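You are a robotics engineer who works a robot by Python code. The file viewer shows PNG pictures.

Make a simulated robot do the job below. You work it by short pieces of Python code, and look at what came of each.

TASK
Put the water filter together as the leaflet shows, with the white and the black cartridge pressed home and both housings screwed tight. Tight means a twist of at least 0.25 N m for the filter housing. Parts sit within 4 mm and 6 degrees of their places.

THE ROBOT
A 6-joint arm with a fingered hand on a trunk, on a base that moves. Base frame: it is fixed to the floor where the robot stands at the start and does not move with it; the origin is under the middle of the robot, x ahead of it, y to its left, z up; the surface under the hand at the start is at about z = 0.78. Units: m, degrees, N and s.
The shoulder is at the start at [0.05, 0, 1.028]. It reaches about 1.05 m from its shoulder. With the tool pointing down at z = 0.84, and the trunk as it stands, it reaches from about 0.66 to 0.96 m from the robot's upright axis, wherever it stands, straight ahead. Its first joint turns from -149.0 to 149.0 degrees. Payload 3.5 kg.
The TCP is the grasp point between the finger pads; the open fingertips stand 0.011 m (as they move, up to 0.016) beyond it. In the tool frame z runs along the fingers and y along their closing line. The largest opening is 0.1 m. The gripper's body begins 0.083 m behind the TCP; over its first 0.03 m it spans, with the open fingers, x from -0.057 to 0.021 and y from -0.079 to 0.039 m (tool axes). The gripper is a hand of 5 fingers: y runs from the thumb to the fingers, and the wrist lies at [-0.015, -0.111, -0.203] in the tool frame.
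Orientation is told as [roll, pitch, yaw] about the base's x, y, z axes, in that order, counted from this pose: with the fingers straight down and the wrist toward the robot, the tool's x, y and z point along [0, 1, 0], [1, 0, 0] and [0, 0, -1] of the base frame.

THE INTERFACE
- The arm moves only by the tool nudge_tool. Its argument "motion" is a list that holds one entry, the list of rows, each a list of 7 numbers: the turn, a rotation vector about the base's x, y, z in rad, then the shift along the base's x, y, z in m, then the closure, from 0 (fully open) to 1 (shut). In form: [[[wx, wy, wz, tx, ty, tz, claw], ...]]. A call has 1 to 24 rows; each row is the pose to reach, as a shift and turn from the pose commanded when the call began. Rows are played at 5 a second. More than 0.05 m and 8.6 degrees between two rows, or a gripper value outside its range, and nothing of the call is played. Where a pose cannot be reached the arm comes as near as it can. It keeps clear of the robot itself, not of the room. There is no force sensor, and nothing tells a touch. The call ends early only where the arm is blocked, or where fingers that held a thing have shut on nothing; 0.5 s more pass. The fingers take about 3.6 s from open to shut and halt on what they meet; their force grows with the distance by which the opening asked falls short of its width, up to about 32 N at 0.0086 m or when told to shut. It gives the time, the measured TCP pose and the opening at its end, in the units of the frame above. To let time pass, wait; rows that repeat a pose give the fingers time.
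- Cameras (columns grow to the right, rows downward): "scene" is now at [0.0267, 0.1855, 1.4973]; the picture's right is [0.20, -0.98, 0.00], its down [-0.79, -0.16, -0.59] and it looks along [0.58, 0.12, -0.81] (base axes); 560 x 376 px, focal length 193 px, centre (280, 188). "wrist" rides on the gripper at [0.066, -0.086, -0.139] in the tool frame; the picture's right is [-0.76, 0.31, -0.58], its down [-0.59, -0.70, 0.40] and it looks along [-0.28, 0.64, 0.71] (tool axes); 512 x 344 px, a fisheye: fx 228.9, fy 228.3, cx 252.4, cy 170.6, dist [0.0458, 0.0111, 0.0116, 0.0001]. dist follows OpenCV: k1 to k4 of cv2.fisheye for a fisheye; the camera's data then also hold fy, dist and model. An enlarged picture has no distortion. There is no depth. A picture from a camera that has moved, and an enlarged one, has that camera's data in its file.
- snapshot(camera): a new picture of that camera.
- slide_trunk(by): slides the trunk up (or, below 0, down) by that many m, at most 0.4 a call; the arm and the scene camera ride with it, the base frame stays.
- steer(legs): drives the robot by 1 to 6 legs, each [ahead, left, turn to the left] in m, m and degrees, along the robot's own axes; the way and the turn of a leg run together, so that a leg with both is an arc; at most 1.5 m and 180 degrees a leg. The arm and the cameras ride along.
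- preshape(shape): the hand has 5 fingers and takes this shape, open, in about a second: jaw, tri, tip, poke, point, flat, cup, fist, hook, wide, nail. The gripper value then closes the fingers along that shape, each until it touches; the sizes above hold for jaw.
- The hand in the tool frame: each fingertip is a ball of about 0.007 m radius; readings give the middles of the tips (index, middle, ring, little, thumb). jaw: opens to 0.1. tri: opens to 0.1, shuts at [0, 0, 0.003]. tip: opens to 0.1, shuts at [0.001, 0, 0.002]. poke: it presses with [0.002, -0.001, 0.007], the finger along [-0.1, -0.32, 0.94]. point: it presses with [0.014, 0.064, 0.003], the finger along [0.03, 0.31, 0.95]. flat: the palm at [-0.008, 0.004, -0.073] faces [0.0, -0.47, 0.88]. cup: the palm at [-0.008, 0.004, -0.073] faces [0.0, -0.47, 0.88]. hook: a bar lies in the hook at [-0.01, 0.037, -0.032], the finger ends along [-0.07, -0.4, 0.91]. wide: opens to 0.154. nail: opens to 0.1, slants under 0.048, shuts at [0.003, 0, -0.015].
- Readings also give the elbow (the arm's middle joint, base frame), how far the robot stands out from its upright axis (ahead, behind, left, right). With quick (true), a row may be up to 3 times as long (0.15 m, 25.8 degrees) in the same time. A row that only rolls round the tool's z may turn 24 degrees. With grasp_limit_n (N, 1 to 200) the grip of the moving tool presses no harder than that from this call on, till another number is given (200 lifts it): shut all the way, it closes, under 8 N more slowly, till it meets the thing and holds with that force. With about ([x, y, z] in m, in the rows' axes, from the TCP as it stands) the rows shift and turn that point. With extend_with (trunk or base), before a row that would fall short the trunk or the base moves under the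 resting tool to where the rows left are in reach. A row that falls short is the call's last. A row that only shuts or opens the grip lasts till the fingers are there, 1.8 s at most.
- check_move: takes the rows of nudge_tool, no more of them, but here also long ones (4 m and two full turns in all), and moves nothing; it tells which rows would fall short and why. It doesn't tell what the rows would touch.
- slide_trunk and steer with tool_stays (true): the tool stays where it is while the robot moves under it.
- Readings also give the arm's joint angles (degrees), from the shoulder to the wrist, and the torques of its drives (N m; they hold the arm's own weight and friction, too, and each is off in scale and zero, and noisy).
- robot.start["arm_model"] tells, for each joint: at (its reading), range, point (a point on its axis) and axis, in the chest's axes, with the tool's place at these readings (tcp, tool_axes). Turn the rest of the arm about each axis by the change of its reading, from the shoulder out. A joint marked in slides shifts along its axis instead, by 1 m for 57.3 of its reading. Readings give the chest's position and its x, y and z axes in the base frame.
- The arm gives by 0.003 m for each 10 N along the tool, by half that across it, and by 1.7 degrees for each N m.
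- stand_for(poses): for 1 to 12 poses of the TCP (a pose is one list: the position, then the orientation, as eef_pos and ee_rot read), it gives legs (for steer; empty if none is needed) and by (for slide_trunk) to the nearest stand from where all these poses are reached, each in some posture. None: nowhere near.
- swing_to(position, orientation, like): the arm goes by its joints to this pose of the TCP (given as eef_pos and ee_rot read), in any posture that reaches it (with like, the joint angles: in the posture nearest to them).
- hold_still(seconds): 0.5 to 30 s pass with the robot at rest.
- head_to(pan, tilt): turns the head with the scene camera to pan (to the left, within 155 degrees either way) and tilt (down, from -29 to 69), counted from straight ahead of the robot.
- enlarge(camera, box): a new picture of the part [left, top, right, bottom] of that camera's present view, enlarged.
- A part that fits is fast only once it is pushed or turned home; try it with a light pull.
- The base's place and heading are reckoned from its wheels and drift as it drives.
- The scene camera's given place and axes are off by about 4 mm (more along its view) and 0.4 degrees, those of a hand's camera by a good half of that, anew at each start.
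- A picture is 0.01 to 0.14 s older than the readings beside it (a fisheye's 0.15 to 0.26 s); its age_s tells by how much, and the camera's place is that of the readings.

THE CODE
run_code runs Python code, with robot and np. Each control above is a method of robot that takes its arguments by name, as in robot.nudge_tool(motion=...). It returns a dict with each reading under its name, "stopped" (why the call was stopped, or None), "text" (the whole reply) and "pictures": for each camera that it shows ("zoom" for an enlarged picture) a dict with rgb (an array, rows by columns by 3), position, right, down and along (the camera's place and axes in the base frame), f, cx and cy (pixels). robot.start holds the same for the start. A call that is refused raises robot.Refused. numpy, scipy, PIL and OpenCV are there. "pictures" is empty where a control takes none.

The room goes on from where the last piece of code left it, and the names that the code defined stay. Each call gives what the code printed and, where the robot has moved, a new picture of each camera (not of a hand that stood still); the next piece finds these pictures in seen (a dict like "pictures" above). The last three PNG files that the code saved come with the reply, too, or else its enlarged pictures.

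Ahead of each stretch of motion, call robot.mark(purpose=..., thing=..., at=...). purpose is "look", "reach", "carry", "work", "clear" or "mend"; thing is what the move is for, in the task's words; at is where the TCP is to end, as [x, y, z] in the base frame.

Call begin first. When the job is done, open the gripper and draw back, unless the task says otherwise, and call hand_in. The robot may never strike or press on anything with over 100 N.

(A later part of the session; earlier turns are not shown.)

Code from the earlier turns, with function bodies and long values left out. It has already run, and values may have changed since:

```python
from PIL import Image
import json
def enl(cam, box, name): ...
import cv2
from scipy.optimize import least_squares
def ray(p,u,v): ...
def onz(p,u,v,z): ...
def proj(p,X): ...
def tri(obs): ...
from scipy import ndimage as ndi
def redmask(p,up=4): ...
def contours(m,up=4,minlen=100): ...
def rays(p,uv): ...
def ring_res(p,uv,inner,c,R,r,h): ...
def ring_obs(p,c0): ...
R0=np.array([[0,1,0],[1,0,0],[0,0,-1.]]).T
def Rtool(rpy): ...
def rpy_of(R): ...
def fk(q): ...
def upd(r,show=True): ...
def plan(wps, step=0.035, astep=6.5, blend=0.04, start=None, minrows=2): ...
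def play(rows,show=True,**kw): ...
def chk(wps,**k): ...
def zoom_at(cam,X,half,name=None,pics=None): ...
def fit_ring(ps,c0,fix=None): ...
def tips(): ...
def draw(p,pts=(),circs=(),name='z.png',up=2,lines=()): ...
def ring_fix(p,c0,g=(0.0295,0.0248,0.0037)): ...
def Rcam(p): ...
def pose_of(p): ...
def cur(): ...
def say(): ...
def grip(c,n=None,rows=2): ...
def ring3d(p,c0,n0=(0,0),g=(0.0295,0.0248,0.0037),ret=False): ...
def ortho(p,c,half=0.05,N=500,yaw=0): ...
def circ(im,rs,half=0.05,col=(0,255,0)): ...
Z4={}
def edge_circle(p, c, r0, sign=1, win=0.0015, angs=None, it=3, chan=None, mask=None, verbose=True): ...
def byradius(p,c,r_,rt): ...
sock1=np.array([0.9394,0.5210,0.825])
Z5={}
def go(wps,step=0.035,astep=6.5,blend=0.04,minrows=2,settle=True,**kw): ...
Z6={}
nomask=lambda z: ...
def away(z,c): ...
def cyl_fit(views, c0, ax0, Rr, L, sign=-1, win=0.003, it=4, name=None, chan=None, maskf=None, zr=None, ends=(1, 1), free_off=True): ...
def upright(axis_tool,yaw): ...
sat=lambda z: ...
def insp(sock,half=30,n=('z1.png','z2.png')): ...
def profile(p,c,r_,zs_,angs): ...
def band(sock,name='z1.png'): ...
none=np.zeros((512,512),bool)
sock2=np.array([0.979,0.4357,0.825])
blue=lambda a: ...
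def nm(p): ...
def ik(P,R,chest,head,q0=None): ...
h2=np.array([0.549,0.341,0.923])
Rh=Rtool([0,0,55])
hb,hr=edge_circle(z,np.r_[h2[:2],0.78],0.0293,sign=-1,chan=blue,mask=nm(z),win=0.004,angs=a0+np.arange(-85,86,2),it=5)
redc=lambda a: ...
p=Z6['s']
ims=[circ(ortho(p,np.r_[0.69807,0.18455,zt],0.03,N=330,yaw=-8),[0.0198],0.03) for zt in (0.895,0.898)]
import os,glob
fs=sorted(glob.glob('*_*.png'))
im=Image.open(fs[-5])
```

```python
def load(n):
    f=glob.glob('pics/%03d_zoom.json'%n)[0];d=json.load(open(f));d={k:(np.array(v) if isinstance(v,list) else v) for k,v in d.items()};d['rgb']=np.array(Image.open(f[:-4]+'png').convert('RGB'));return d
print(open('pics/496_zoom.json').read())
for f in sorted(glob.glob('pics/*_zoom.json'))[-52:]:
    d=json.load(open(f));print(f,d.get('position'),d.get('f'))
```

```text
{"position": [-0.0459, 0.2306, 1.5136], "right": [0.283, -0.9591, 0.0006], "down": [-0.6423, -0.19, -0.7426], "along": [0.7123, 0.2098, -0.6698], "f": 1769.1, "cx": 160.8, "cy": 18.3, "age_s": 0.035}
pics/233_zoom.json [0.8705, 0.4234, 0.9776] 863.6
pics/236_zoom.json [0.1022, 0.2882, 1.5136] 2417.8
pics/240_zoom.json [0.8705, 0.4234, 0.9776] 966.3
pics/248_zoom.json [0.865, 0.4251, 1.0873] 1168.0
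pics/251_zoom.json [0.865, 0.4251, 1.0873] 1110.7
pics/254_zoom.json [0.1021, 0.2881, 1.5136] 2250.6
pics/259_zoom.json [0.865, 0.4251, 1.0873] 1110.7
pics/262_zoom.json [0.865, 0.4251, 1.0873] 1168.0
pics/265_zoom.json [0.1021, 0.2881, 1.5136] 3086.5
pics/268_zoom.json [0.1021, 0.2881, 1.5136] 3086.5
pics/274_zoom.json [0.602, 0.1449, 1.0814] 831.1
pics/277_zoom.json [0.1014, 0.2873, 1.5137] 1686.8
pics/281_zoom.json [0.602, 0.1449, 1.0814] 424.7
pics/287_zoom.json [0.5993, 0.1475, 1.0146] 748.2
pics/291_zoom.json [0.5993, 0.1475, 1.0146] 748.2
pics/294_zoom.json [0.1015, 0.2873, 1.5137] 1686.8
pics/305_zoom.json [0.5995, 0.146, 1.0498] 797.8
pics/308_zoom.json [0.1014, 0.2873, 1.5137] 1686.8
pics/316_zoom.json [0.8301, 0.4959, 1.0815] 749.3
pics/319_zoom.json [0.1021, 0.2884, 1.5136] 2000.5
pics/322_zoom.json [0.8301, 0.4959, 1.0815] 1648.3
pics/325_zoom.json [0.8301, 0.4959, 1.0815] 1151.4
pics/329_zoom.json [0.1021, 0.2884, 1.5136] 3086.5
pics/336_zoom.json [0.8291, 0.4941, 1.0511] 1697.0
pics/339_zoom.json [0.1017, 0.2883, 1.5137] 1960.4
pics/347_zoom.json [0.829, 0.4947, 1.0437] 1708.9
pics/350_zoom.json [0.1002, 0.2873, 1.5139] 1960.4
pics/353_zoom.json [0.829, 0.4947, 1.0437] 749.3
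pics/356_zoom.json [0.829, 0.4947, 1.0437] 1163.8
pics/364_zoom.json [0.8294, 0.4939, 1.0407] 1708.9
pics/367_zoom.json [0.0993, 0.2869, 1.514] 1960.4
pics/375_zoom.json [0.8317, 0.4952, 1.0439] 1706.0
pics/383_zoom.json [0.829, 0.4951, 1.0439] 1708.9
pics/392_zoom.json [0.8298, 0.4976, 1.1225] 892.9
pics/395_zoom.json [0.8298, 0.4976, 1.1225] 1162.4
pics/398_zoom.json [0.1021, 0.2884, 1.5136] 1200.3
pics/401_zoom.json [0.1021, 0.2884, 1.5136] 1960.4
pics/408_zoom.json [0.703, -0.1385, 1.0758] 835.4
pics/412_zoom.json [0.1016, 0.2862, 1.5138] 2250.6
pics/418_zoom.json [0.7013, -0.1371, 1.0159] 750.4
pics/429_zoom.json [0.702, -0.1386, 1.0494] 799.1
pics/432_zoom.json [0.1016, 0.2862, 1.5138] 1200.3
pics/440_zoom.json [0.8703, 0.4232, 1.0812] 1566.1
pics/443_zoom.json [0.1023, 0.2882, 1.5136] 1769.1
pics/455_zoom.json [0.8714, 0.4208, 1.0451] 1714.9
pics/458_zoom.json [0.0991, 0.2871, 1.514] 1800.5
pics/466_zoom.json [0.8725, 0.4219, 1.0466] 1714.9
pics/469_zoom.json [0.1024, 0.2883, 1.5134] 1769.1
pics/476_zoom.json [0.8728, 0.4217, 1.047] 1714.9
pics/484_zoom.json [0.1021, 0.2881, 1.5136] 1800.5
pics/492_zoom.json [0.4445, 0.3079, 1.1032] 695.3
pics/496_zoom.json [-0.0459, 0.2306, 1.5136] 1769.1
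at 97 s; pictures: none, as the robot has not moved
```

```python
def unroll(p,c,r_,z0,z1,angs,gain=1.6):
    zz=np.arange(z1,z0,-0.0001);t=np.radians(angs)
    X=np.stack([np.broadcast_to(c[0]+r_*np.cos(t),(len(zz),len(t))),np.broadcast_to(c[1]+r_*np.sin(t),(len(zz),len(t))),np.broadcast_to(zz[:,None]+c[2],(len(zz),len(t)))],-1)
    uv=(proj(p,X.reshape(-1,3))-.5).reshape(len(zz),len(t),2).astype(np.float32)
    return cv2.remap(p['rgb'],uv[...,0],uv[...,1],cv2.INTER_CUBIC).astype(float)
rowsI=[]
for free,seat,s_,sg,lo,hi in ((322,383,sock1,-1,50,120),(440,476,sock2,1,5,60)):
    p=load(free);a0=away(p,s_);A=a0+np.arange(-85,85,0.35)
    c,r_=edge_circle(p,[0.9387,0.52285,0.8485] if sg<0 else [0.97828,0.436,0.8442],0.0197,sign=sg,angs=a0+np.arange(-78,79,2),mask=none,win=0.0008);c=byradius(p,c,r_,0.01978)
    I1=unroll(p,c,0.01978,-0.002,0.03,A)
    p=load(seat)
    c,r_=edge_circle(p,[0.9386,0.5225,0.825] if sg<0 else onz(p,265,253,0.825),0.02105,angs=a0+np.r_[np.arange(-104,105,2)],win=0.0008);print(c);c=byradius(p,c,r_,0.02107)
    if sg>0: draw(p,[],[(c,0.02107)],'z2.png')
    I2=unroll(p,c-[0,0,0.017],0.01978,-0.002,0.03,A)
    I=np.clip((np.hstack([I1,I2])-lo)/(hi-lo)*255,0,255).astype(np.uint8)
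    for k in range(0,31,5): I[300-k*10,I1.shape[1]-8:I1.shape[1]+8]=(0,255,0)
    rowsI.append(I)
Image.fromarray(np.vstack(rowsI)).save('z1.png')
```

```text
circle [938.68 522.85 848.5 ] r 19.63 n 79 res 0.025
circle [938.65 522.47 825.  ] r 21.02 n 91 res 0.027
[0.9387 0.5225 0.825 ]
circle [978.32 435.99 844.2 ] r 19.77 n 71 res 0.029
circle [978.11 435.39 825.  ] r 21.17 n 79 res 0.154
[0.9781 0.4354 0.825 ]
at 97 s; pictures: z2.png, z1.png
```

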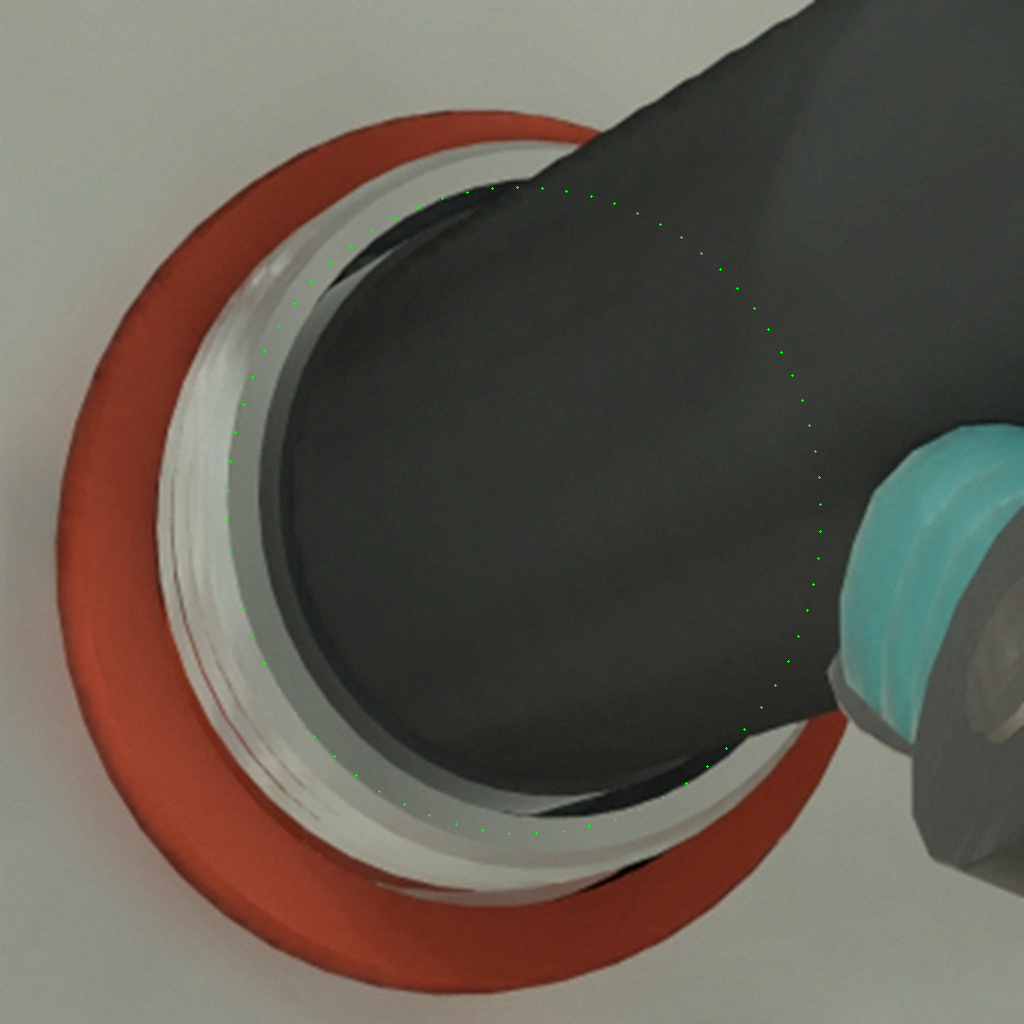

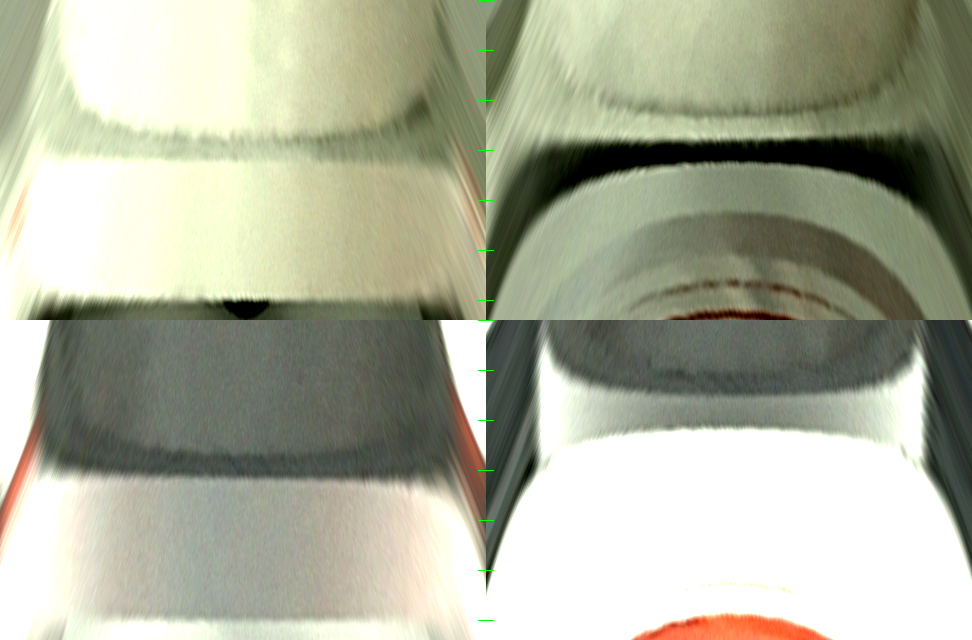

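```python
p=load(476);pts=np.array([(530,179),(450,192),(380,233),(322,298),(280,380),(259,490),(272,590),(325,700),(420,783),(520,814),(620,807),(700,772),(745,739)])/2
X=np.array([onz(p,u,v,0.825) for u,v in pts]);s=least_squares(lambda x:np.linalg.norm(X[:,:2]-x[:2],axis=1)-x[2],[0.98,0.436,0.021]);print(s.x,s.fun*1000)
a0=away(p,sock2);A=a0+np.arange(-85,85,0.35)
ims=[]
for n in (455,476):
    p=load(n);c,r_=edge_circle(p,np.r_[s.x[:2],0.825],0.02105,angs=a0+np.arange(-104,105,2),win=0.001);c=byradius(p,c,r_,0.02107)
    I=unroll(p,c-[0,0,0.017],0.01978,-0.002,0.03,A);I=np.clip((I-5)/100*255,0,255).astype(np.uint8)
    for k in range(0,31,5): I[300-k*10,:10]=(0,255,0)
    ims.append(I)
Image.fromarray(np.hstack(ims)).save('z1.png')
draw(load(383),name='z2.png')
```

```text
[0.9801 0.4358 0.0211] [-0.0591  0.2219  0.0937 -0.1572 -0.1922 -0.0487  0.0165  0.1373  0.1316 -0.0017 -0.076  -0.0969  0.0308]
circle [981.06 434.69 825.  ] r 21.14 n 105 res 0.025
circle [980.17 435.66 825.  ] r 21.1 n 105 res 0.025
at 97 s; pictures: z1.png, z2.png
```

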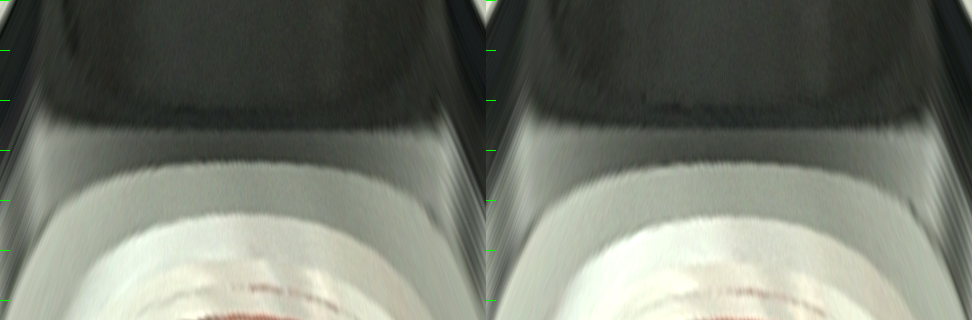

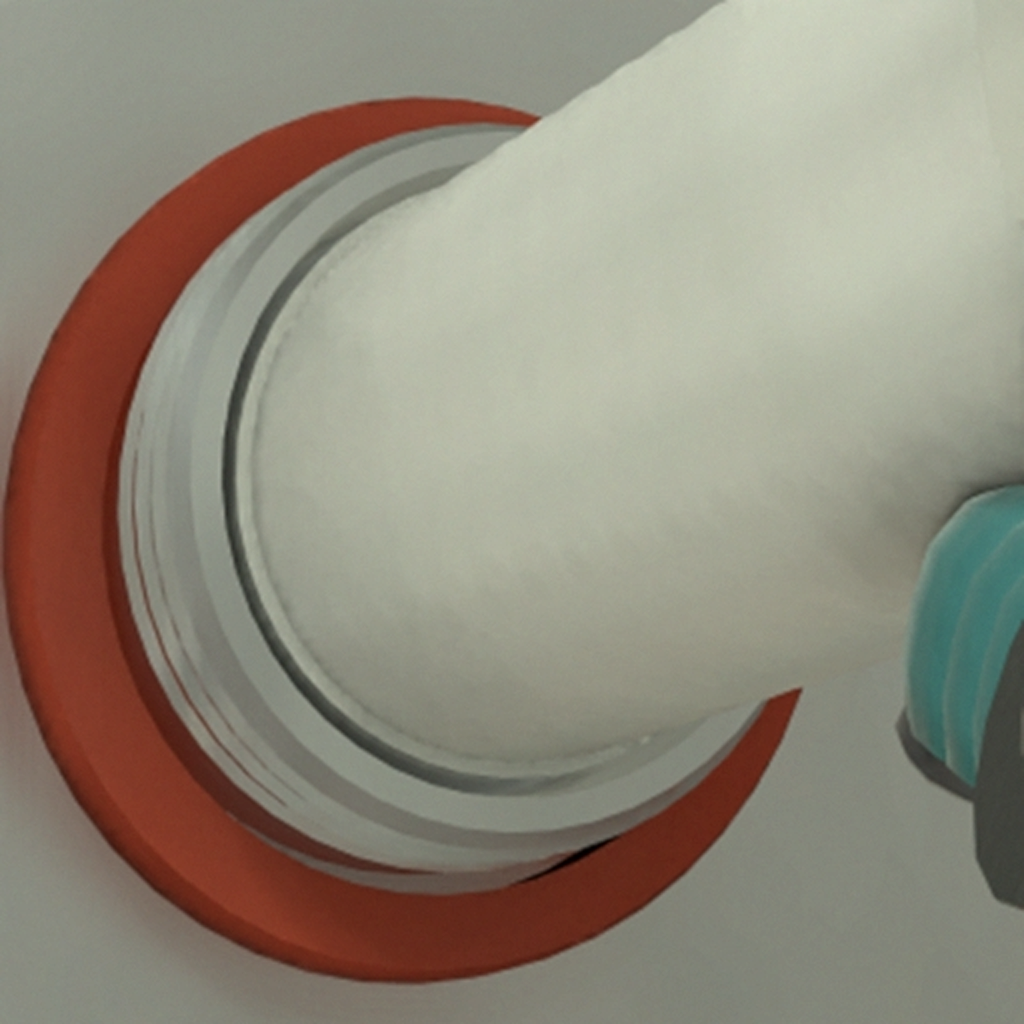

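```python
L4=enl('wrist',[255,52,320,117],'z1.png')
L5=enl('scene',[245,143,275,178],'z2.png')
L6=zoom_at('scene',(sock1+sock2)/2+[0,0,0.045],24,'z3.png')
```

```text
z1.png (512, 512, 3) {'position': array([0.4445, 0.3079, 1.1032]), 'right': array([ 0.7947, -0.1836,  0.5785]), 'down': array([ 0.0785, -0.9141, -0.3979]), 'along': array([ 0.602 ,  0.3617, -0.712 ]), 'f': 1505.6, 'cx': -0.6, 'cy': 871.1, 'age_s': 0.208}
z2.png (376, 560, 3) {'position': array([-0.0459,  0.2306,  1.5136]), 'right': array([ 0.283 , -0.9591,  0.0006]), 'down': array([-0.6423, -0.19  , -0.7426]), 'along': array([ 0.7123,  0.2098, -0.6698]), 'f': 2072.4, 'cx': 494.9, 'cy': 483.4, 'age_s': 0.035}
at 97 s; pictures: z1.png, z2.png, z3.png
```

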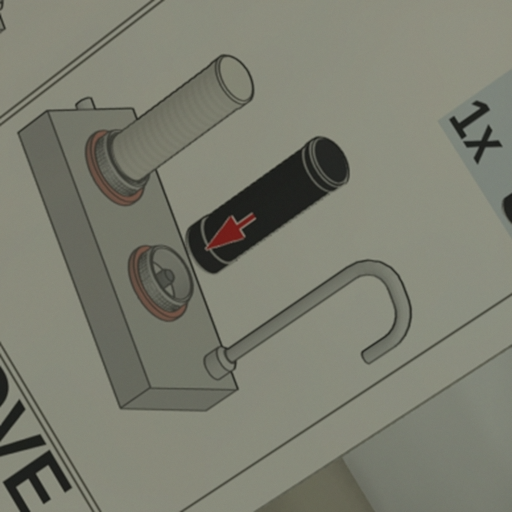

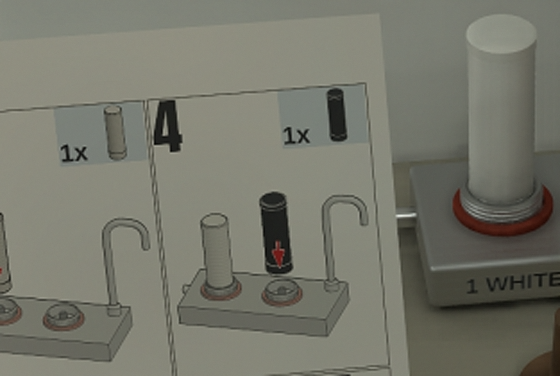

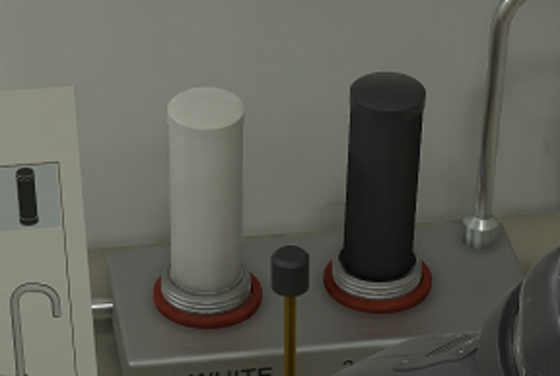

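```python
L7=robot.enlarge(camera='wrist',box=[256,56,292,96])['pictures']['zoom']
def show(p,name,up=2,lo=40,hi=130):
    im=cv2.resize(p['rgb'],None,fx=up,fy=up,interpolation=cv2.INTER_CUBIC).astype(float)
    Image.fromarray(np.clip((im-lo)/(hi-lo)*255,0,255).astype(np.uint8)).save(name)
show(L7,'z1.png');show(L4,'z2.png',lo=15)
```

```text
at 97 s; pictures: z1.png, z2.png
```

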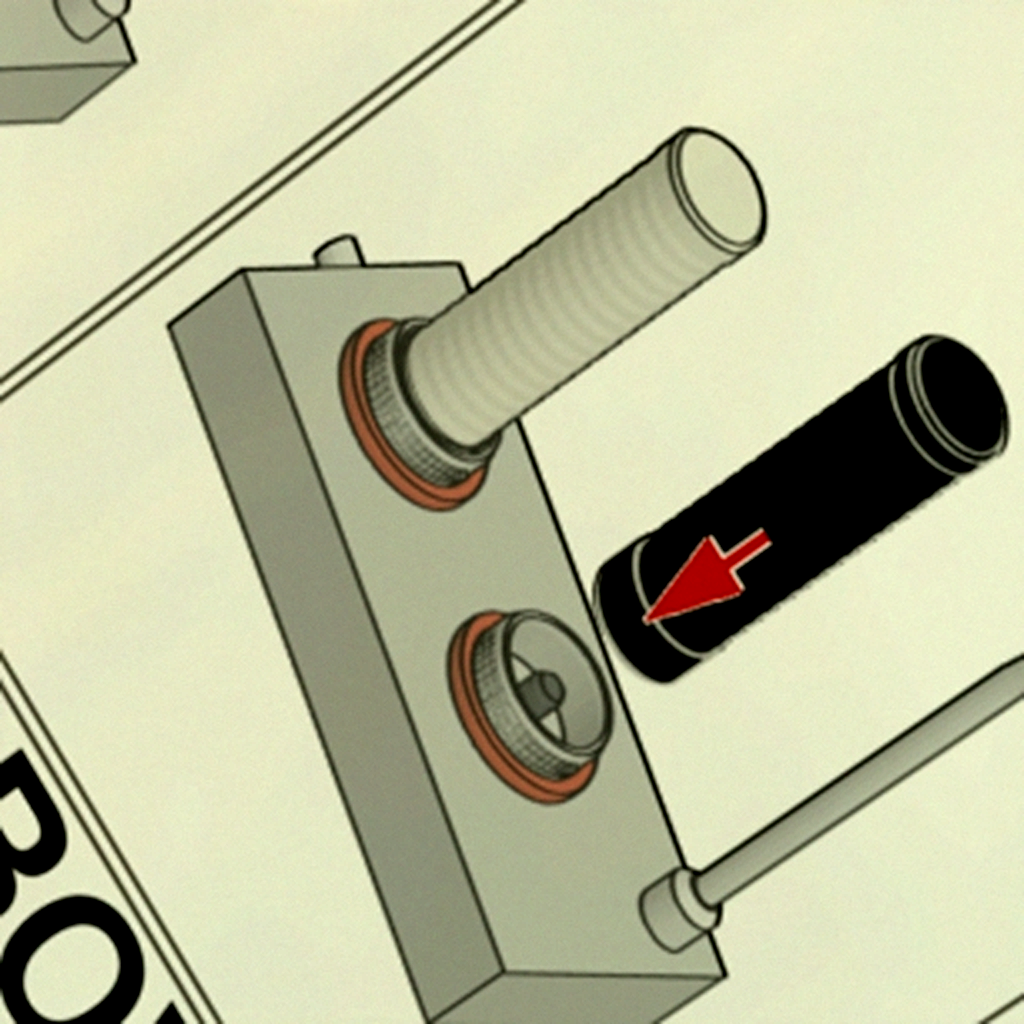

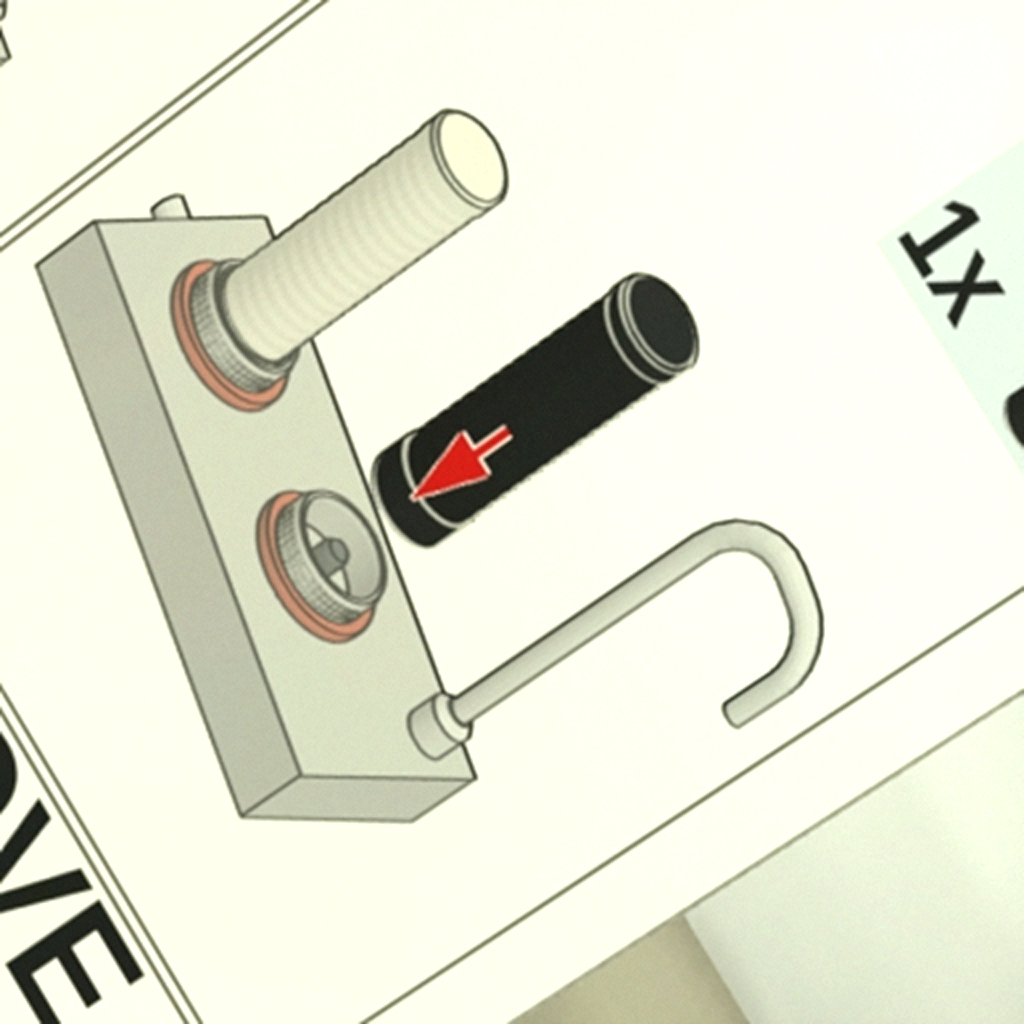

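```python
# real base corners in a frame on the left collar
p=Z4['w'];o=np.array([0.93939,0.52133,0.825]);ex=np.array([0.97884,0.43551,0.825])-o;D12=np.linalg.norm(ex);ex/=D12;ey=np.cross([0,0,1],ex)
loc=lambda X:np.round(1000*np.array([(X-o)@ex,(X-o)@ey,X[2]-o[2]]),1)
print(D12,loc(onz(p,136,52,0.807)),loc(onz(p,-3,228,0.807)),loc(onz(p,483,323,0.820)))
G=cv2.GaussianBlur(cv2.resize(L7['rgb'].astype(np.float32).mean(2),None,fx=2,fy=2,interpolation=cv2.INTER_CUBIC),(0,0),1.0)
def PP(x,X):
    M=np.r_[x[:11],1].reshape(3,4);h=np.c_[X,np.ones(len(X))]@M.T;return h[:,:2]/h[:,2:]
# x[11:]: xl,xr,w,ztop,zbot,white top,black lift
def corners(x):
    xl,xr,w,zt,zb=x[11:16];return np.array([[xl,-w,zt],[xl,w,zt],[xl,-w,zb],[xr,-w,zt],[xr,w,zt],[xr,-w,zb]])
cu=np.array([(244,271),(460,263),(168,326),(505,970),(726,976),(428,1022)],float)
def f0(x):
    return np.r_[(PP(x,corners(x))-cu).ravel(),(PP(x,np.array([[94.5,0,0],[0,0,x[16]],[94.5,0,x[17]+116]]))-[(557,682),(721,187),(962,395)]).ravel(),(x[11]+47.5),(x[13]-47.5),3*(x[14]+17),3*(x[15]+45)]
x0=np.r_[1.1,2.2,2.8,450, 3.0,0,-2.0,390, 0,0,0, -47,180,47,-17,-45,100,30]
sc=np.r_[[.01]*3,1,[.01]*3,1,[1e-5]*3,[.3]*7]
s=least_squares(lambda x:np.r_[f0(x),x[8:11]*2000],x0,x_scale=sc);print(s.x[11:],s.x[8:11]*1000);x=np.r_[s.x,18.5,21.05,23,29.5];sc=np.r_[sc,[.3]*4]
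def arcs(x):
    A=lambda cx,z,r_,a,b:np.c_[cx+r_*np.cos(np.radians(np.linspace(a,b,40))),r_*np.sin(np.radians(np.linspace(a,b,40))),np.full(40,z)]
    n=-65
    return [(A(0,x[16],x[18],n-75,n+75),'d'),(A(0,x[16]-0.7,19.4,n+105,n+255),'o'),(A(94.5,x[17]+116,x[18],n-75,n+75),'l'),(A(94.5,x[17]+115.3,19.4,n+105,n+255),'o'),
            (A(94.5,x[17]+14,19.8,n-75,n+75),'l'),(A(94.5,0,x[19],0,360),'d'),(A(94.5,x[14],x[21],n-80,n+80),'d'),(A(0,x[14],x[21],n-80,n+80),'d')]
for it,w in enumerate((6,5,4,3,3)):
    ob=[]
    for X,k in arcs(x):
        uv=PP(x,X);t=np.gradient(uv,axis=0);t/=np.linalg.norm(t,axis=1)[:,None];n=np.c_[-t[:,1],t[:,0]];ss=np.linspace(-w,w,41)
        q=uv[:,None]+ss[None,:,None]*n[:,None];I=ndi.map_coordinates(G,[q[...,1]-.5,q[...,0]-.5],order=1)
        j=I.argmin(1) if k=='d' else I.argmax(1)
        ob.append((q[np.arange(40),j],n,(j>0)&(j<40)&(k!='o')))
    f=lambda x:np.concatenate([f0(x)[:12]*2,f0(x)[18:],f0(x)[12:18]*0.5]+[((PP(x,X)-o_[0])*o_[1]).sum(1)[o_[2]] for (X,k),o_ in zip(arcs(x),ob)])
    s=least_squares(f,x,x_scale=sc,loss='soft_l1');x=s.x
print('white foot below rim',x[16]-116,x[11:],np.median(abs(s.fun)))
im=np.clip((cv2.resize(L7['rgb'],None,fx=2,fy=2,interpolation=cv2.INTER_CUBIC).astype(float)-15)/130*255,0,255).astype(np.uint8)
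for X,k in arcs(x)+[(corners(x),'')]:
    for u,v in PP(x,X): cv2.circle(im,(int(round(u-.5)),int(round(v-.5))),1,(0,120,255),-1)
Image.fromarray(im).save('z1.png')
```

```text
0.09445303012608965 [-47.8  53.1 -18. ] [-43.7 -51.9 -18. ] [159.3  33.9  -5. ]
[-47.2321 178.0862  47.5041 -16.1667 -45.2975 103.3377  35.429 ] [ 0.0092 -0.2196 -0.0977]
white foot below rim -16.41938127789524 [-48.8864 179.0003  55.4678 -15.6759 -45.4764  99.5806  32.7859  18.2147  22.3651 808.4062  29.2464] 0.3028512349143568
at 97 s; pictures: z1.png
```

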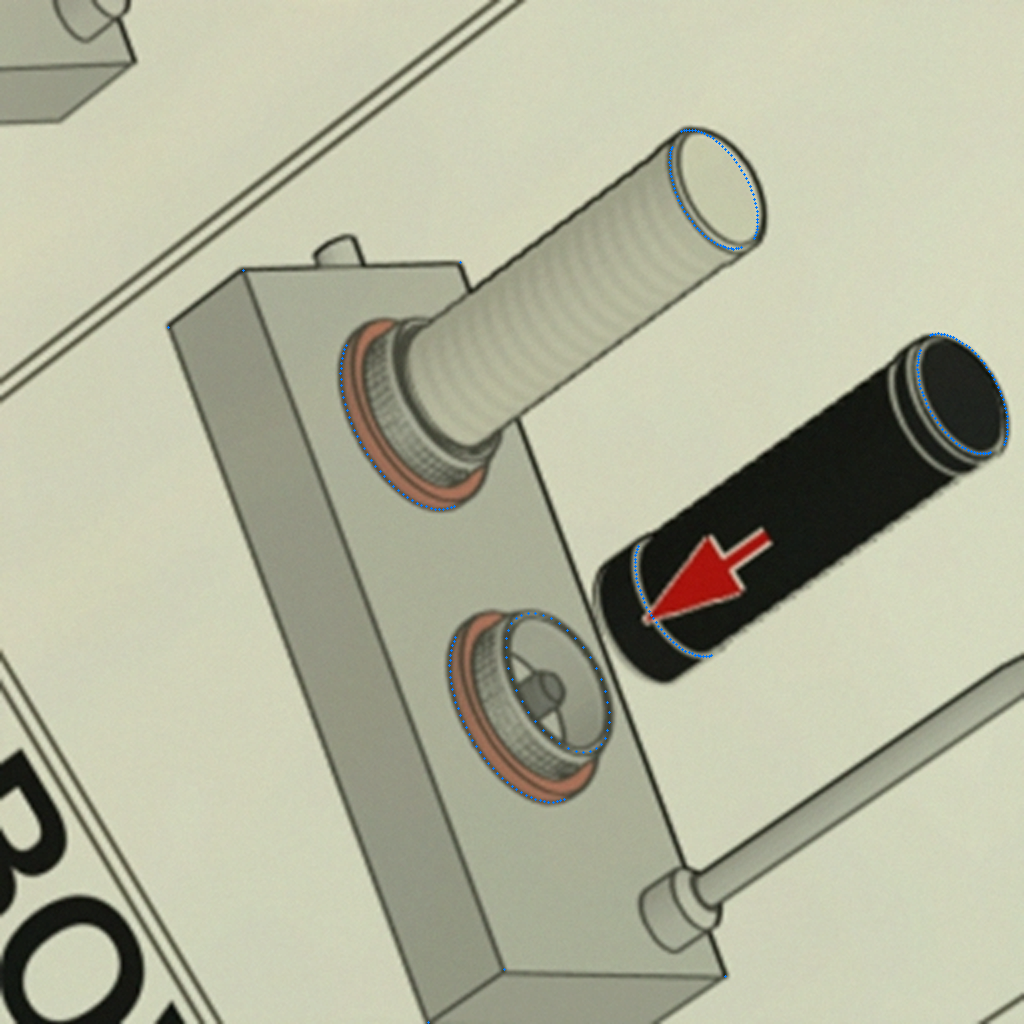

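```python
x[16]+=2.7;x[19]=21.05;x[20]=23
for it,w in enumerate((3.5,3,3,3,3)):
    ob=[]
    for X,k in arcs(x):
        uv=PP(x,X);t=np.gradient(uv,axis=0);t/=np.linalg.norm(t,axis=1)[:,None];n=np.c_[-t[:,1],t[:,0]];ss=np.linspace(-w,w,41)
        q=uv[:,None]+ss[None,:,None]*n[:,None];I=ndi.map_coordinates(G,[q[...,1]-.5,q[...,0]-.5],order=1)
        j=I.argmin(1) if k=='d' else I.argmax(1)
        ob.append((q[np.arange(40),j],n,(j>0)&(j<40)&(k!='o')))
    f=lambda x:np.concatenate([f0(x)[:12]*2,[x[11]+47,x[13]-53,3*(x[14]+17),3*(x[15]+45),x[20]-23],f0(x)[12:18]*0.5]+[((PP(x,X)-o_[0])*o_[1]).sum(1)[o_[2]] for (X,k),o_ in zip(arcs(x),ob)])
    s=least_squares(f,x,x_scale=sc,loss='soft_l1');x=s.x
print('white foot below rim',x[16]-116,'above plate',x[16]-116-x[14],x[11:],np.median(abs(s.fun)))
im=np.clip((cv2.resize(L7['rgb'],None,fx=2,fy=2,interpolation=cv2.INTER_CUBIC).astype(float)-15)/130*255,0,255).astype(np.uint8)
for X,k in arcs(x)+[(corners(x),'')]:
    for u,v in PP(x,X): cv2.circle(im,(int(round(u-.5)),int(round(v-.5))),1,(0,120,255),-1)
Image.fromarray(im).save('z1.png')
```

```text
white foot below rim -13.82886820264045 above plate 1.7509393352441283 [-49.0298 178.8828  55.3013 -15.5798 -45.1598 102.1711  32.5987  18.0407  22.3016  23.      29.232 ] 0.24601080273126702
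at 97 s; pictures: z1.png
```

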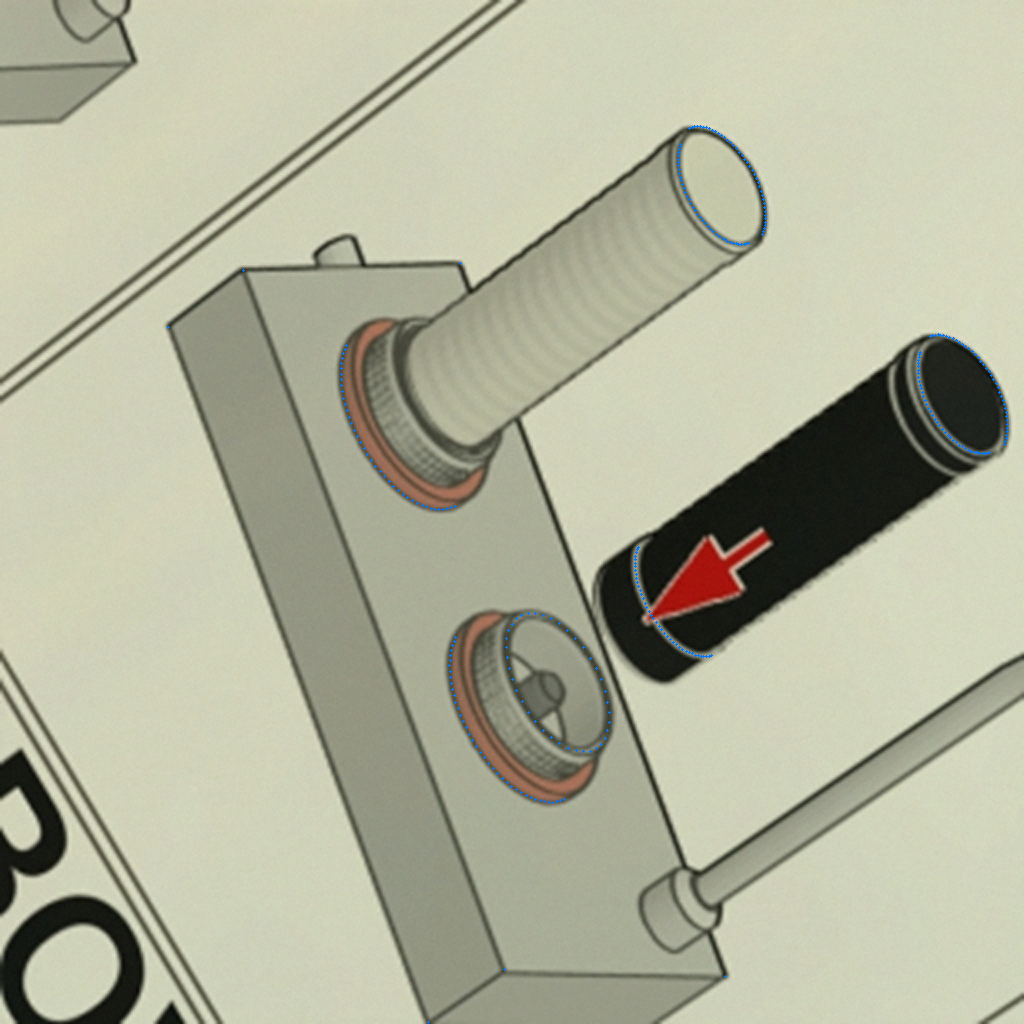

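```python
robot.mark(purpose='reach',thing='first filter housing',at=[0.549,0.3404,0.9155])
r=go([([0.5492,0.3405,0.9155],Rh,None)],step=0.018);say();P,R=cur()
def foot(z,c0,win=0.003):
    c,r_=edge_circle(z,c0,0.029,sign=-1,chan=blue,mask=teal(z),win=win,angs=away(z,c0)+np.arange(-85,86,2),it=4);return c,byradius(z,c,r_,0.029)
def teal(z):
    sm=cv2.GaussianBlur(z['rgb'].astype(np.float32),(0,0),1.0);return ndi.binary_dilation((sm[...,1]>1.45*sm[...,0])&(sm[...,1]>0.87*sm[...,2]),iterations=2)
z=zoom_at('wrist',h2-[0,0,0.04],72);c,cb=foot(z,hb);d=R.T@(c-P);print(d,R.T@(cb-P))
Z7={'pre':z}
if np.hypot(*d[:2])<0.003:
    r=grip(1.0,25,rows=1);say()
    robot.mark(purpose='carry',thing='first filter housing',at=[0.9394,0.521,0.955])
    P,R=cur()
    r=go([(P+[0,0,0.035],None,None)],step=0.018);say();P,R=cur()
    zw=Z7['held']=zoom_at('wrist',P-[0,0,0.03],72,'z1.png');zs=zoom_at('scene',P-[0,0,0.06],32,'z2.png')
    c,cb=foot(zw,P+R@d,0.005);print(R.T@(c-P),R.T@(cb-P))
```

```text
t 98.7 pos [0.549, 0.3401, 0.9164] rot [0.0, 0.0, 54.9] w 0.0787 stop None 
  q [3.0, 100.4, 0.0, 1.6, 22.3, -70.6, -38.4] tau [0.16, 15.32, -1.52, 5.94, 0.39, 0.58, 0.06] base [-0.0211, 0.0645, 21.5] chest [-0.0233, 0.0647, 1.0272]
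TCP(cam) [0.5501 0.3411 0.9161] [-0.0102 -0.0908 55.0217]
circle [549.68 341.41 780.  ] r 29.01 n 79 res 0.052
[ 0.0005 -0.0002  0.1361] [ 0.0005 -0.0003  0.1361]
t 100.8 pos [0.5487, 0.3407, 0.9173] rot [0.0, 0.1, 54.9] w 0.0463 stop None 
  q [2.9, 100.5, 0.0, 1.6, 22.1, -70.8, -38.2] tau [-0.11, 14.54, -1.43, 6.66, 0.17, 0.69, 0.05] base [-0.0211, 0.0645, 21.5] chest [-0.0235, 0.0647, 1.0272]
[[0.0102, 0.0316, 0.0041], [-0.0106, 0.0293, 0.0036], [-0.0224, -0.0191, -0.0478], [-0.0311, -0.018, -0.057], [-0.0001, -0.0341, 0.0028]]
TCP(cam) [0.549  0.3412 0.9162] [-0.0446  0.2124 54.8952]
t 102.0 pos [0.55, 0.3394, 0.9529] rot [-0.1, 0.0, 54.9] w 0.0452 stop None 
  q [3.0, 104.3, 0.0, 2.0, 21.8, -74.2, -36.9] tau [-0.48, 14.89, -0.66, 7.81, 0.31, 0.6, 0.06] base [-0.0211, 0.0645, 21.5] chest [-0.0233, 0.0648, 1.0272]
TCP(cam) [0.5491 0.3411 0.9502] [-0.093  -0.0911 54.9723]
circle [550.83 343.11 814.1 ] r 28.93 n 82 res 0.068
[-0.0001  0.0024  0.1362] [-0.0002  0.0026  0.1368]
at 102 s; pictures: scene, wrist, z1.png, z2.png
```

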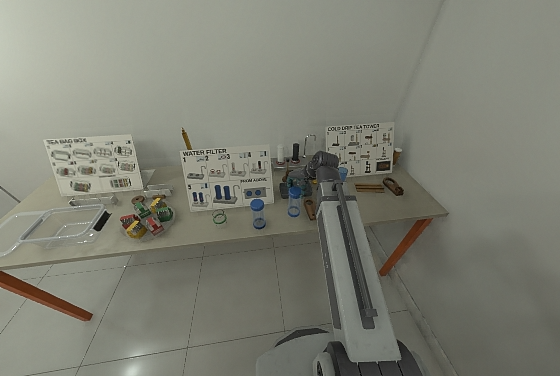

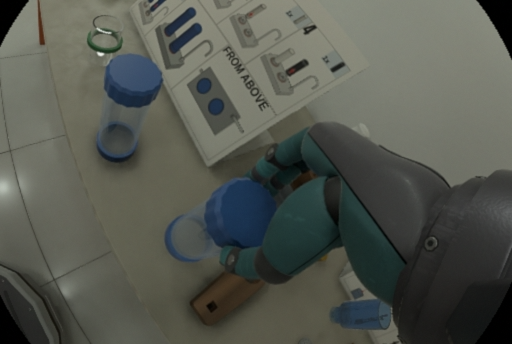

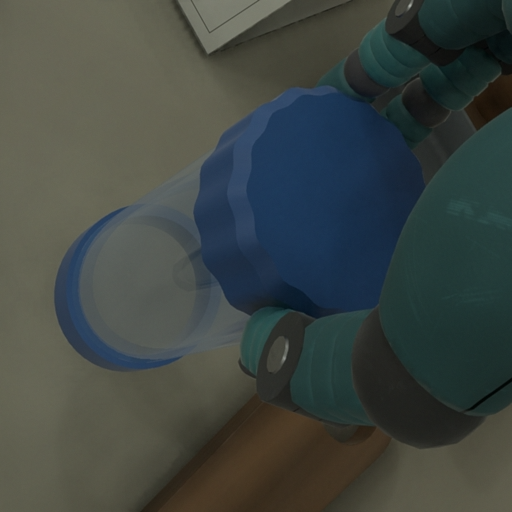

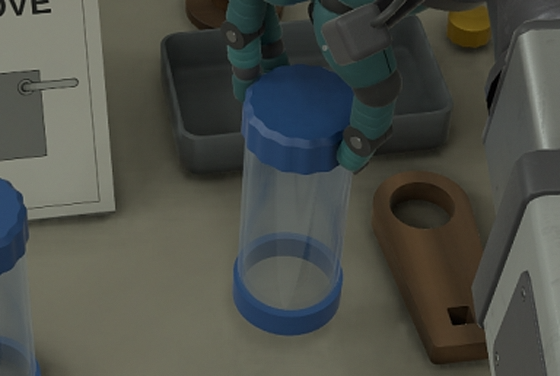

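```python
def intool(p):
    P_,R_=pose_of(p);q=dict(p);Q=R0@R_.T
    q['position']=Q@(p['position']-P_)
    for k in('right','down','along'):q[k]=Q@p[k]
    return q   # frame: x = tool y, y = tool x, z up
def cap(p,c0,name=None):
    # the flat top's near edge (bright chamfer outside it)
    c,r_=edge_circle(p,c0,0.026,sign=1,chan=lambda a:a[...,0],mask=teal(p),win=0.002,angs=np.arange(0,360,2),it=2);return c
ims=[]
for k in ('pre','held'):
    q=intool(Z7[k]);ims.append(circ(ortho(q,[0,0,0.0084],0.04),[0.026],0.04))
Image.fromarray(np.hstack(ims)).save('z1.png')
ch2=np.array([-0.0233,0.0648,1.028])+0.25*np.array([np.cos(np.radians(21.5)),np.sin(np.radians(21.5)),0])
for s_ in (sock1,sock2):
    for zt,rng in ((0.955,range(20,121,20)),(1.09,range(60,121,20)),(0.955,range(0,-81,-20))):
        q=None
        for yaw in rng:
            q=ik([s_[0],s_[1],zt],Rtool([0,0,yaw]),ch2,21.5,q);print(zt,yaw,np.round(q,1))
# the leaflet's top corner and the wall (by the tap's and table's pictures)
print('leaflet corner',tri([(Z5['leaf'],267,32),(seen['wrist'],370,67)]))
```

```text
0.955 20 [ -5.3 101.2  10.7  -4.6 -64.5   7.4]
0.955 40 [ -2.  101.1  11.2  10.8 -65.6 -17.9]
0.955 60 [  0.7 100.8  12.4  23.6 -72.  -40.8]
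0.955 80 [  2.4 100.3  14.3  32.1 -81.6 -60.4]
0.955 100 [  3.   99.8  16.4  36.5 -92.7 -77.4]
0.955 120 [   2.6   99.3   18.6   37.5 -104.1  -93.2]
1.09 60 [  0.7 111.2  14.6  22.6 -81.6 -36.6]
1.09 80 [  2.4 110.3  16.3  31.7 -90.1 -55.1]
1.09 100 [   3.   109.3   18.4   37.2 -100.4  -71.6]
1.09 120 [   2.5  108.5   20.5   39.3 -111.2  -87.2]
0.955 0 [ -8.6 101.1  11.1 -18.9 -69.1  31.8]
0.955 -20 [-11.4 100.8  12.3 -29.4 -78.   53.2]
0.955 -40 [-13.2 100.3  14.1 -35.5 -89.2  71.6]
0.955 -60 [ -13.8   99.8   16.3  -37.7 -101.    88.3]
0.955 -80 [ -13.5   99.3   18.5  -36.2 -112.3  104.7]
0.955 20 [  2.9 101.2  10.9   0.9 -64.2  -1.6]
0.955 40 [  6.1 101.   11.7  15.7 -67.3 -26.3]
0.955 60 [  8.4 100.6  13.2  27.1 -75.1 -48. ]
0.955 80 [  9.8 100.1  15.2  34.1 -85.4 -66.6]
0.955 100 [ 10.   99.6  17.4  37.3 -96.7 -83. ]
0.955 120 [   9.2   99.1   19.5   37.  -107.9  -98.7]
1.09 60 [  8.4 110.8  15.3  26.2 -84.2 -43.4]
1.09 80 [  9.7 109.9  17.2  34.  -93.5 -61.1]
1.09 100 [  10.   109.    19.3   38.3 -104.1  -77.2]
1.09 120 [   9.2  108.1   21.3   39.2 -115.   -92.8]
0.955 0 [ -0.5 101.2  11.  -14.2 -66.8  23.5]
0.955 -20 [ -3.5 100.9  11.9 -26.2 -74.5  46.1]
0.955 -40 [ -5.6 100.4  13.6 -33.9 -85.1  65.4]
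0.955 -60 [ -6.7  99.9  15.6 -37.3 -96.8  82.5]
0.955 -80 [  -6.7   99.5   17.8  -37.1 -108.4   98.9]
leaflet corner (array([0.7423, 0.5185, 1.0436]), [0.001, 0.001])
at 102 s; pictures: z1.png
```

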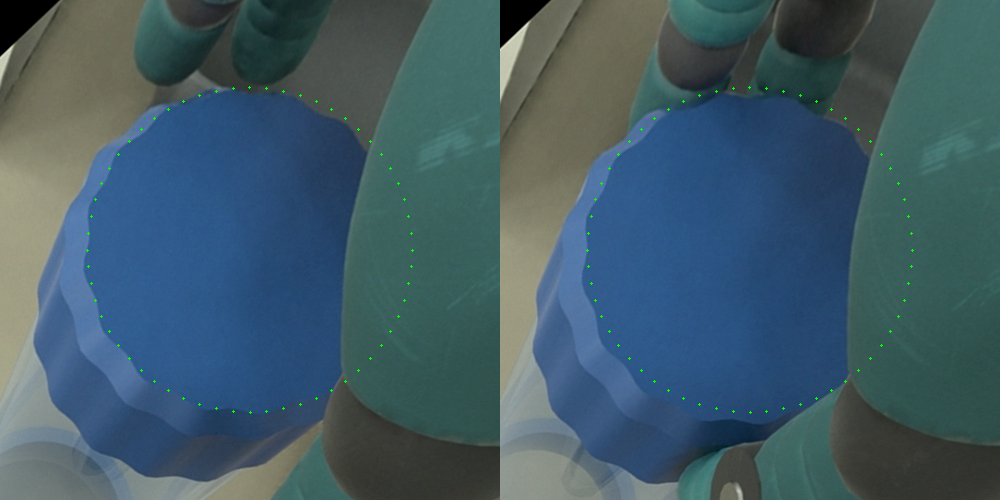

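```python
ft=np.array([-0.0001,0.0025,0.1364]);tp=np.array([0.0008,-0.001,-0.0084]);at=(tp-ft)/np.linalg.norm(tp-ft)
robot.mark(purpose='carry',thing='first filter housing',at=[0.9394,0.521,0.955])
r=upd(robot.slide_trunk(by=0.145))
r=upd(robot.steer(legs=[[0.25,0,0]]));say()
Z8={}
Z8['w']=zoom_at('wrist',(sock1+sock2)/2+[0,0,0.05],55,'z1.png')
Z8['s']=zoom_at('scene',(sock1+sock2)/2+[0,0,0.045],30,'z2.png')
```

```text
t 104.3 pos [0.5488, 0.3403, 1.0962] rot [0.0, 0.0, 54.9] w 0.0449 stop None 
  q [2.9, 104.2, 0.0, 2.0, 21.8, -74.1, -36.8] tau [0.12, 15.92, -1.61, 8.72, 0.34, 0.62, 0.16] base [-0.0211, 0.0645, 21.5] chest [-0.0227, 0.0633, 1.1716]
t 106.3 pos [0.7777, 0.4306, 1.097] rot [-0.1, -0.1, 54.9] w 0.0449 stop None 
  q [3.0, 104.3, 0.0, 2.0, 21.8, -74.2, -36.9] tau [-0.14, 15.22, -1.56, 8.64, 0.31, 0.72, 0.02] base [0.2055, 0.1548, 21.1] chest [0.2038, 0.1559, 1.172]
TCP(cam) [0.7764 0.4298 1.0954] [-0.1482  0.0266 54.8691]
at 106 s; pictures: scene, wrist, z1.png, z2.png
```

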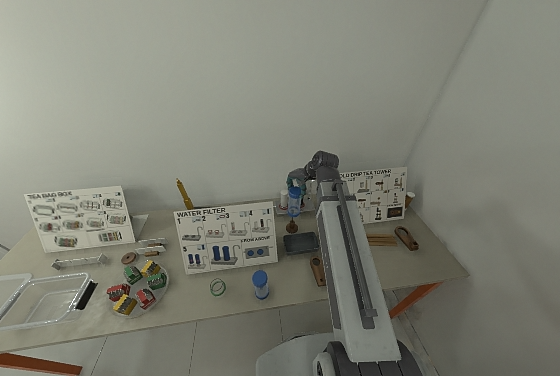

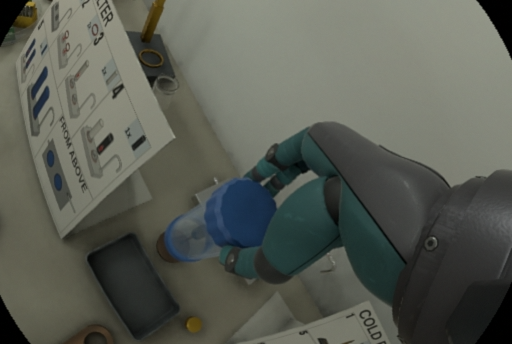

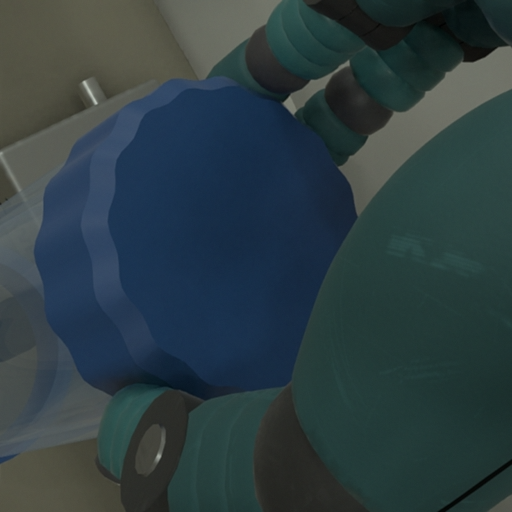

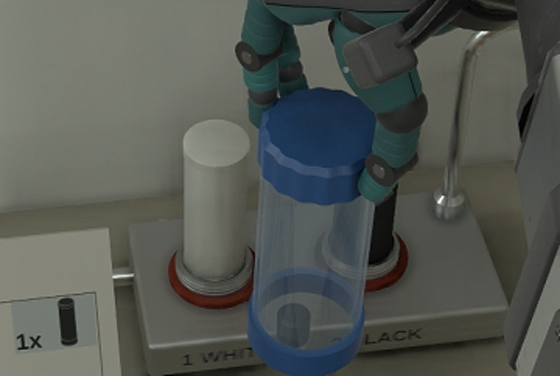

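```python
p=Z8['s'];c,_=edge_circle(p,sock1-[0,0.0043,0.016],0.030,sign=-1,win=0.006,chan=redc,mask=(p['rgb'][...,2].astype(int)-p['rgb'][...,0])>8,angs=np.arange(90,240,3),it=5)
s1=c+[-0.0005,0.005,0.016];print(s1)
Rt=upright(at,100);goal=np.r_[s1[:2],0.942]-Rt@ft
W=[(goal+[-0.008,-0.005,0.016],Rt,None),(goal,Rt,None)]
chk(W)
r=go(W,step=0.03,blend=0.015);say();P,R=cur()
zw=Z8['w1']=zoom_at('wrist',np.r_[s1[:2],0.89],42,'z1.png');zs=Z8['s1']=zoom_at('scene',(s1+sock2)/2+[0,0,0.08],32,'z2.png')
Z8['wb']=zoom_at('wrist',sock2+[0,0,0.05],36,'z3.png')
```

```text
circle [937.84 516.21 809.  ] r 30.26 n 48 res 0.148
[0.9373 0.5212 0.825 ]
would fall short: row 7, 8, 9 (row 7: the arm would meet the robot's body; short by 0.024 m and 6.0 degrees; no clear posture reaches the last pose from here; it does with the base 0.141 m ahead and -0.141 to the left; it does with the tool turned by [12.0, -9.0, 0.0] degrees about the base axes; with extend_with the robot looks for a place from which the rows are in reach)
fingertips at the last pose, as now bent (base frame): [[0.925, 0.551, 1.075], [0.943, 0.553, 1.075], [0.966, 0.509, 1.135], [0.974, 0.513, 1.142], [0.946, 0.488, 1.077]]
t 108.1 pos [0.8949, 0.4972, 1.0967] rot [0.1, 1.0, 89.0] w 0.0448 stop None 
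  q [3.1, 100.6, 0.0, 12.8, 33.7, -87.6, -68.2] tau [0.05, 20.52, -0.85, 6.36, 0.57, 0.37, 0.21] base [0.2051, 0.1547, 21.1] chest [0.2043, 0.1562, 1.172]
TCP(cam) [0.8941 0.498  1.0943] [ 0.0937  1.0175 89.0139]
at 108 s; pictures: scene, wrist, z1.png, z2.png, z3.png
```

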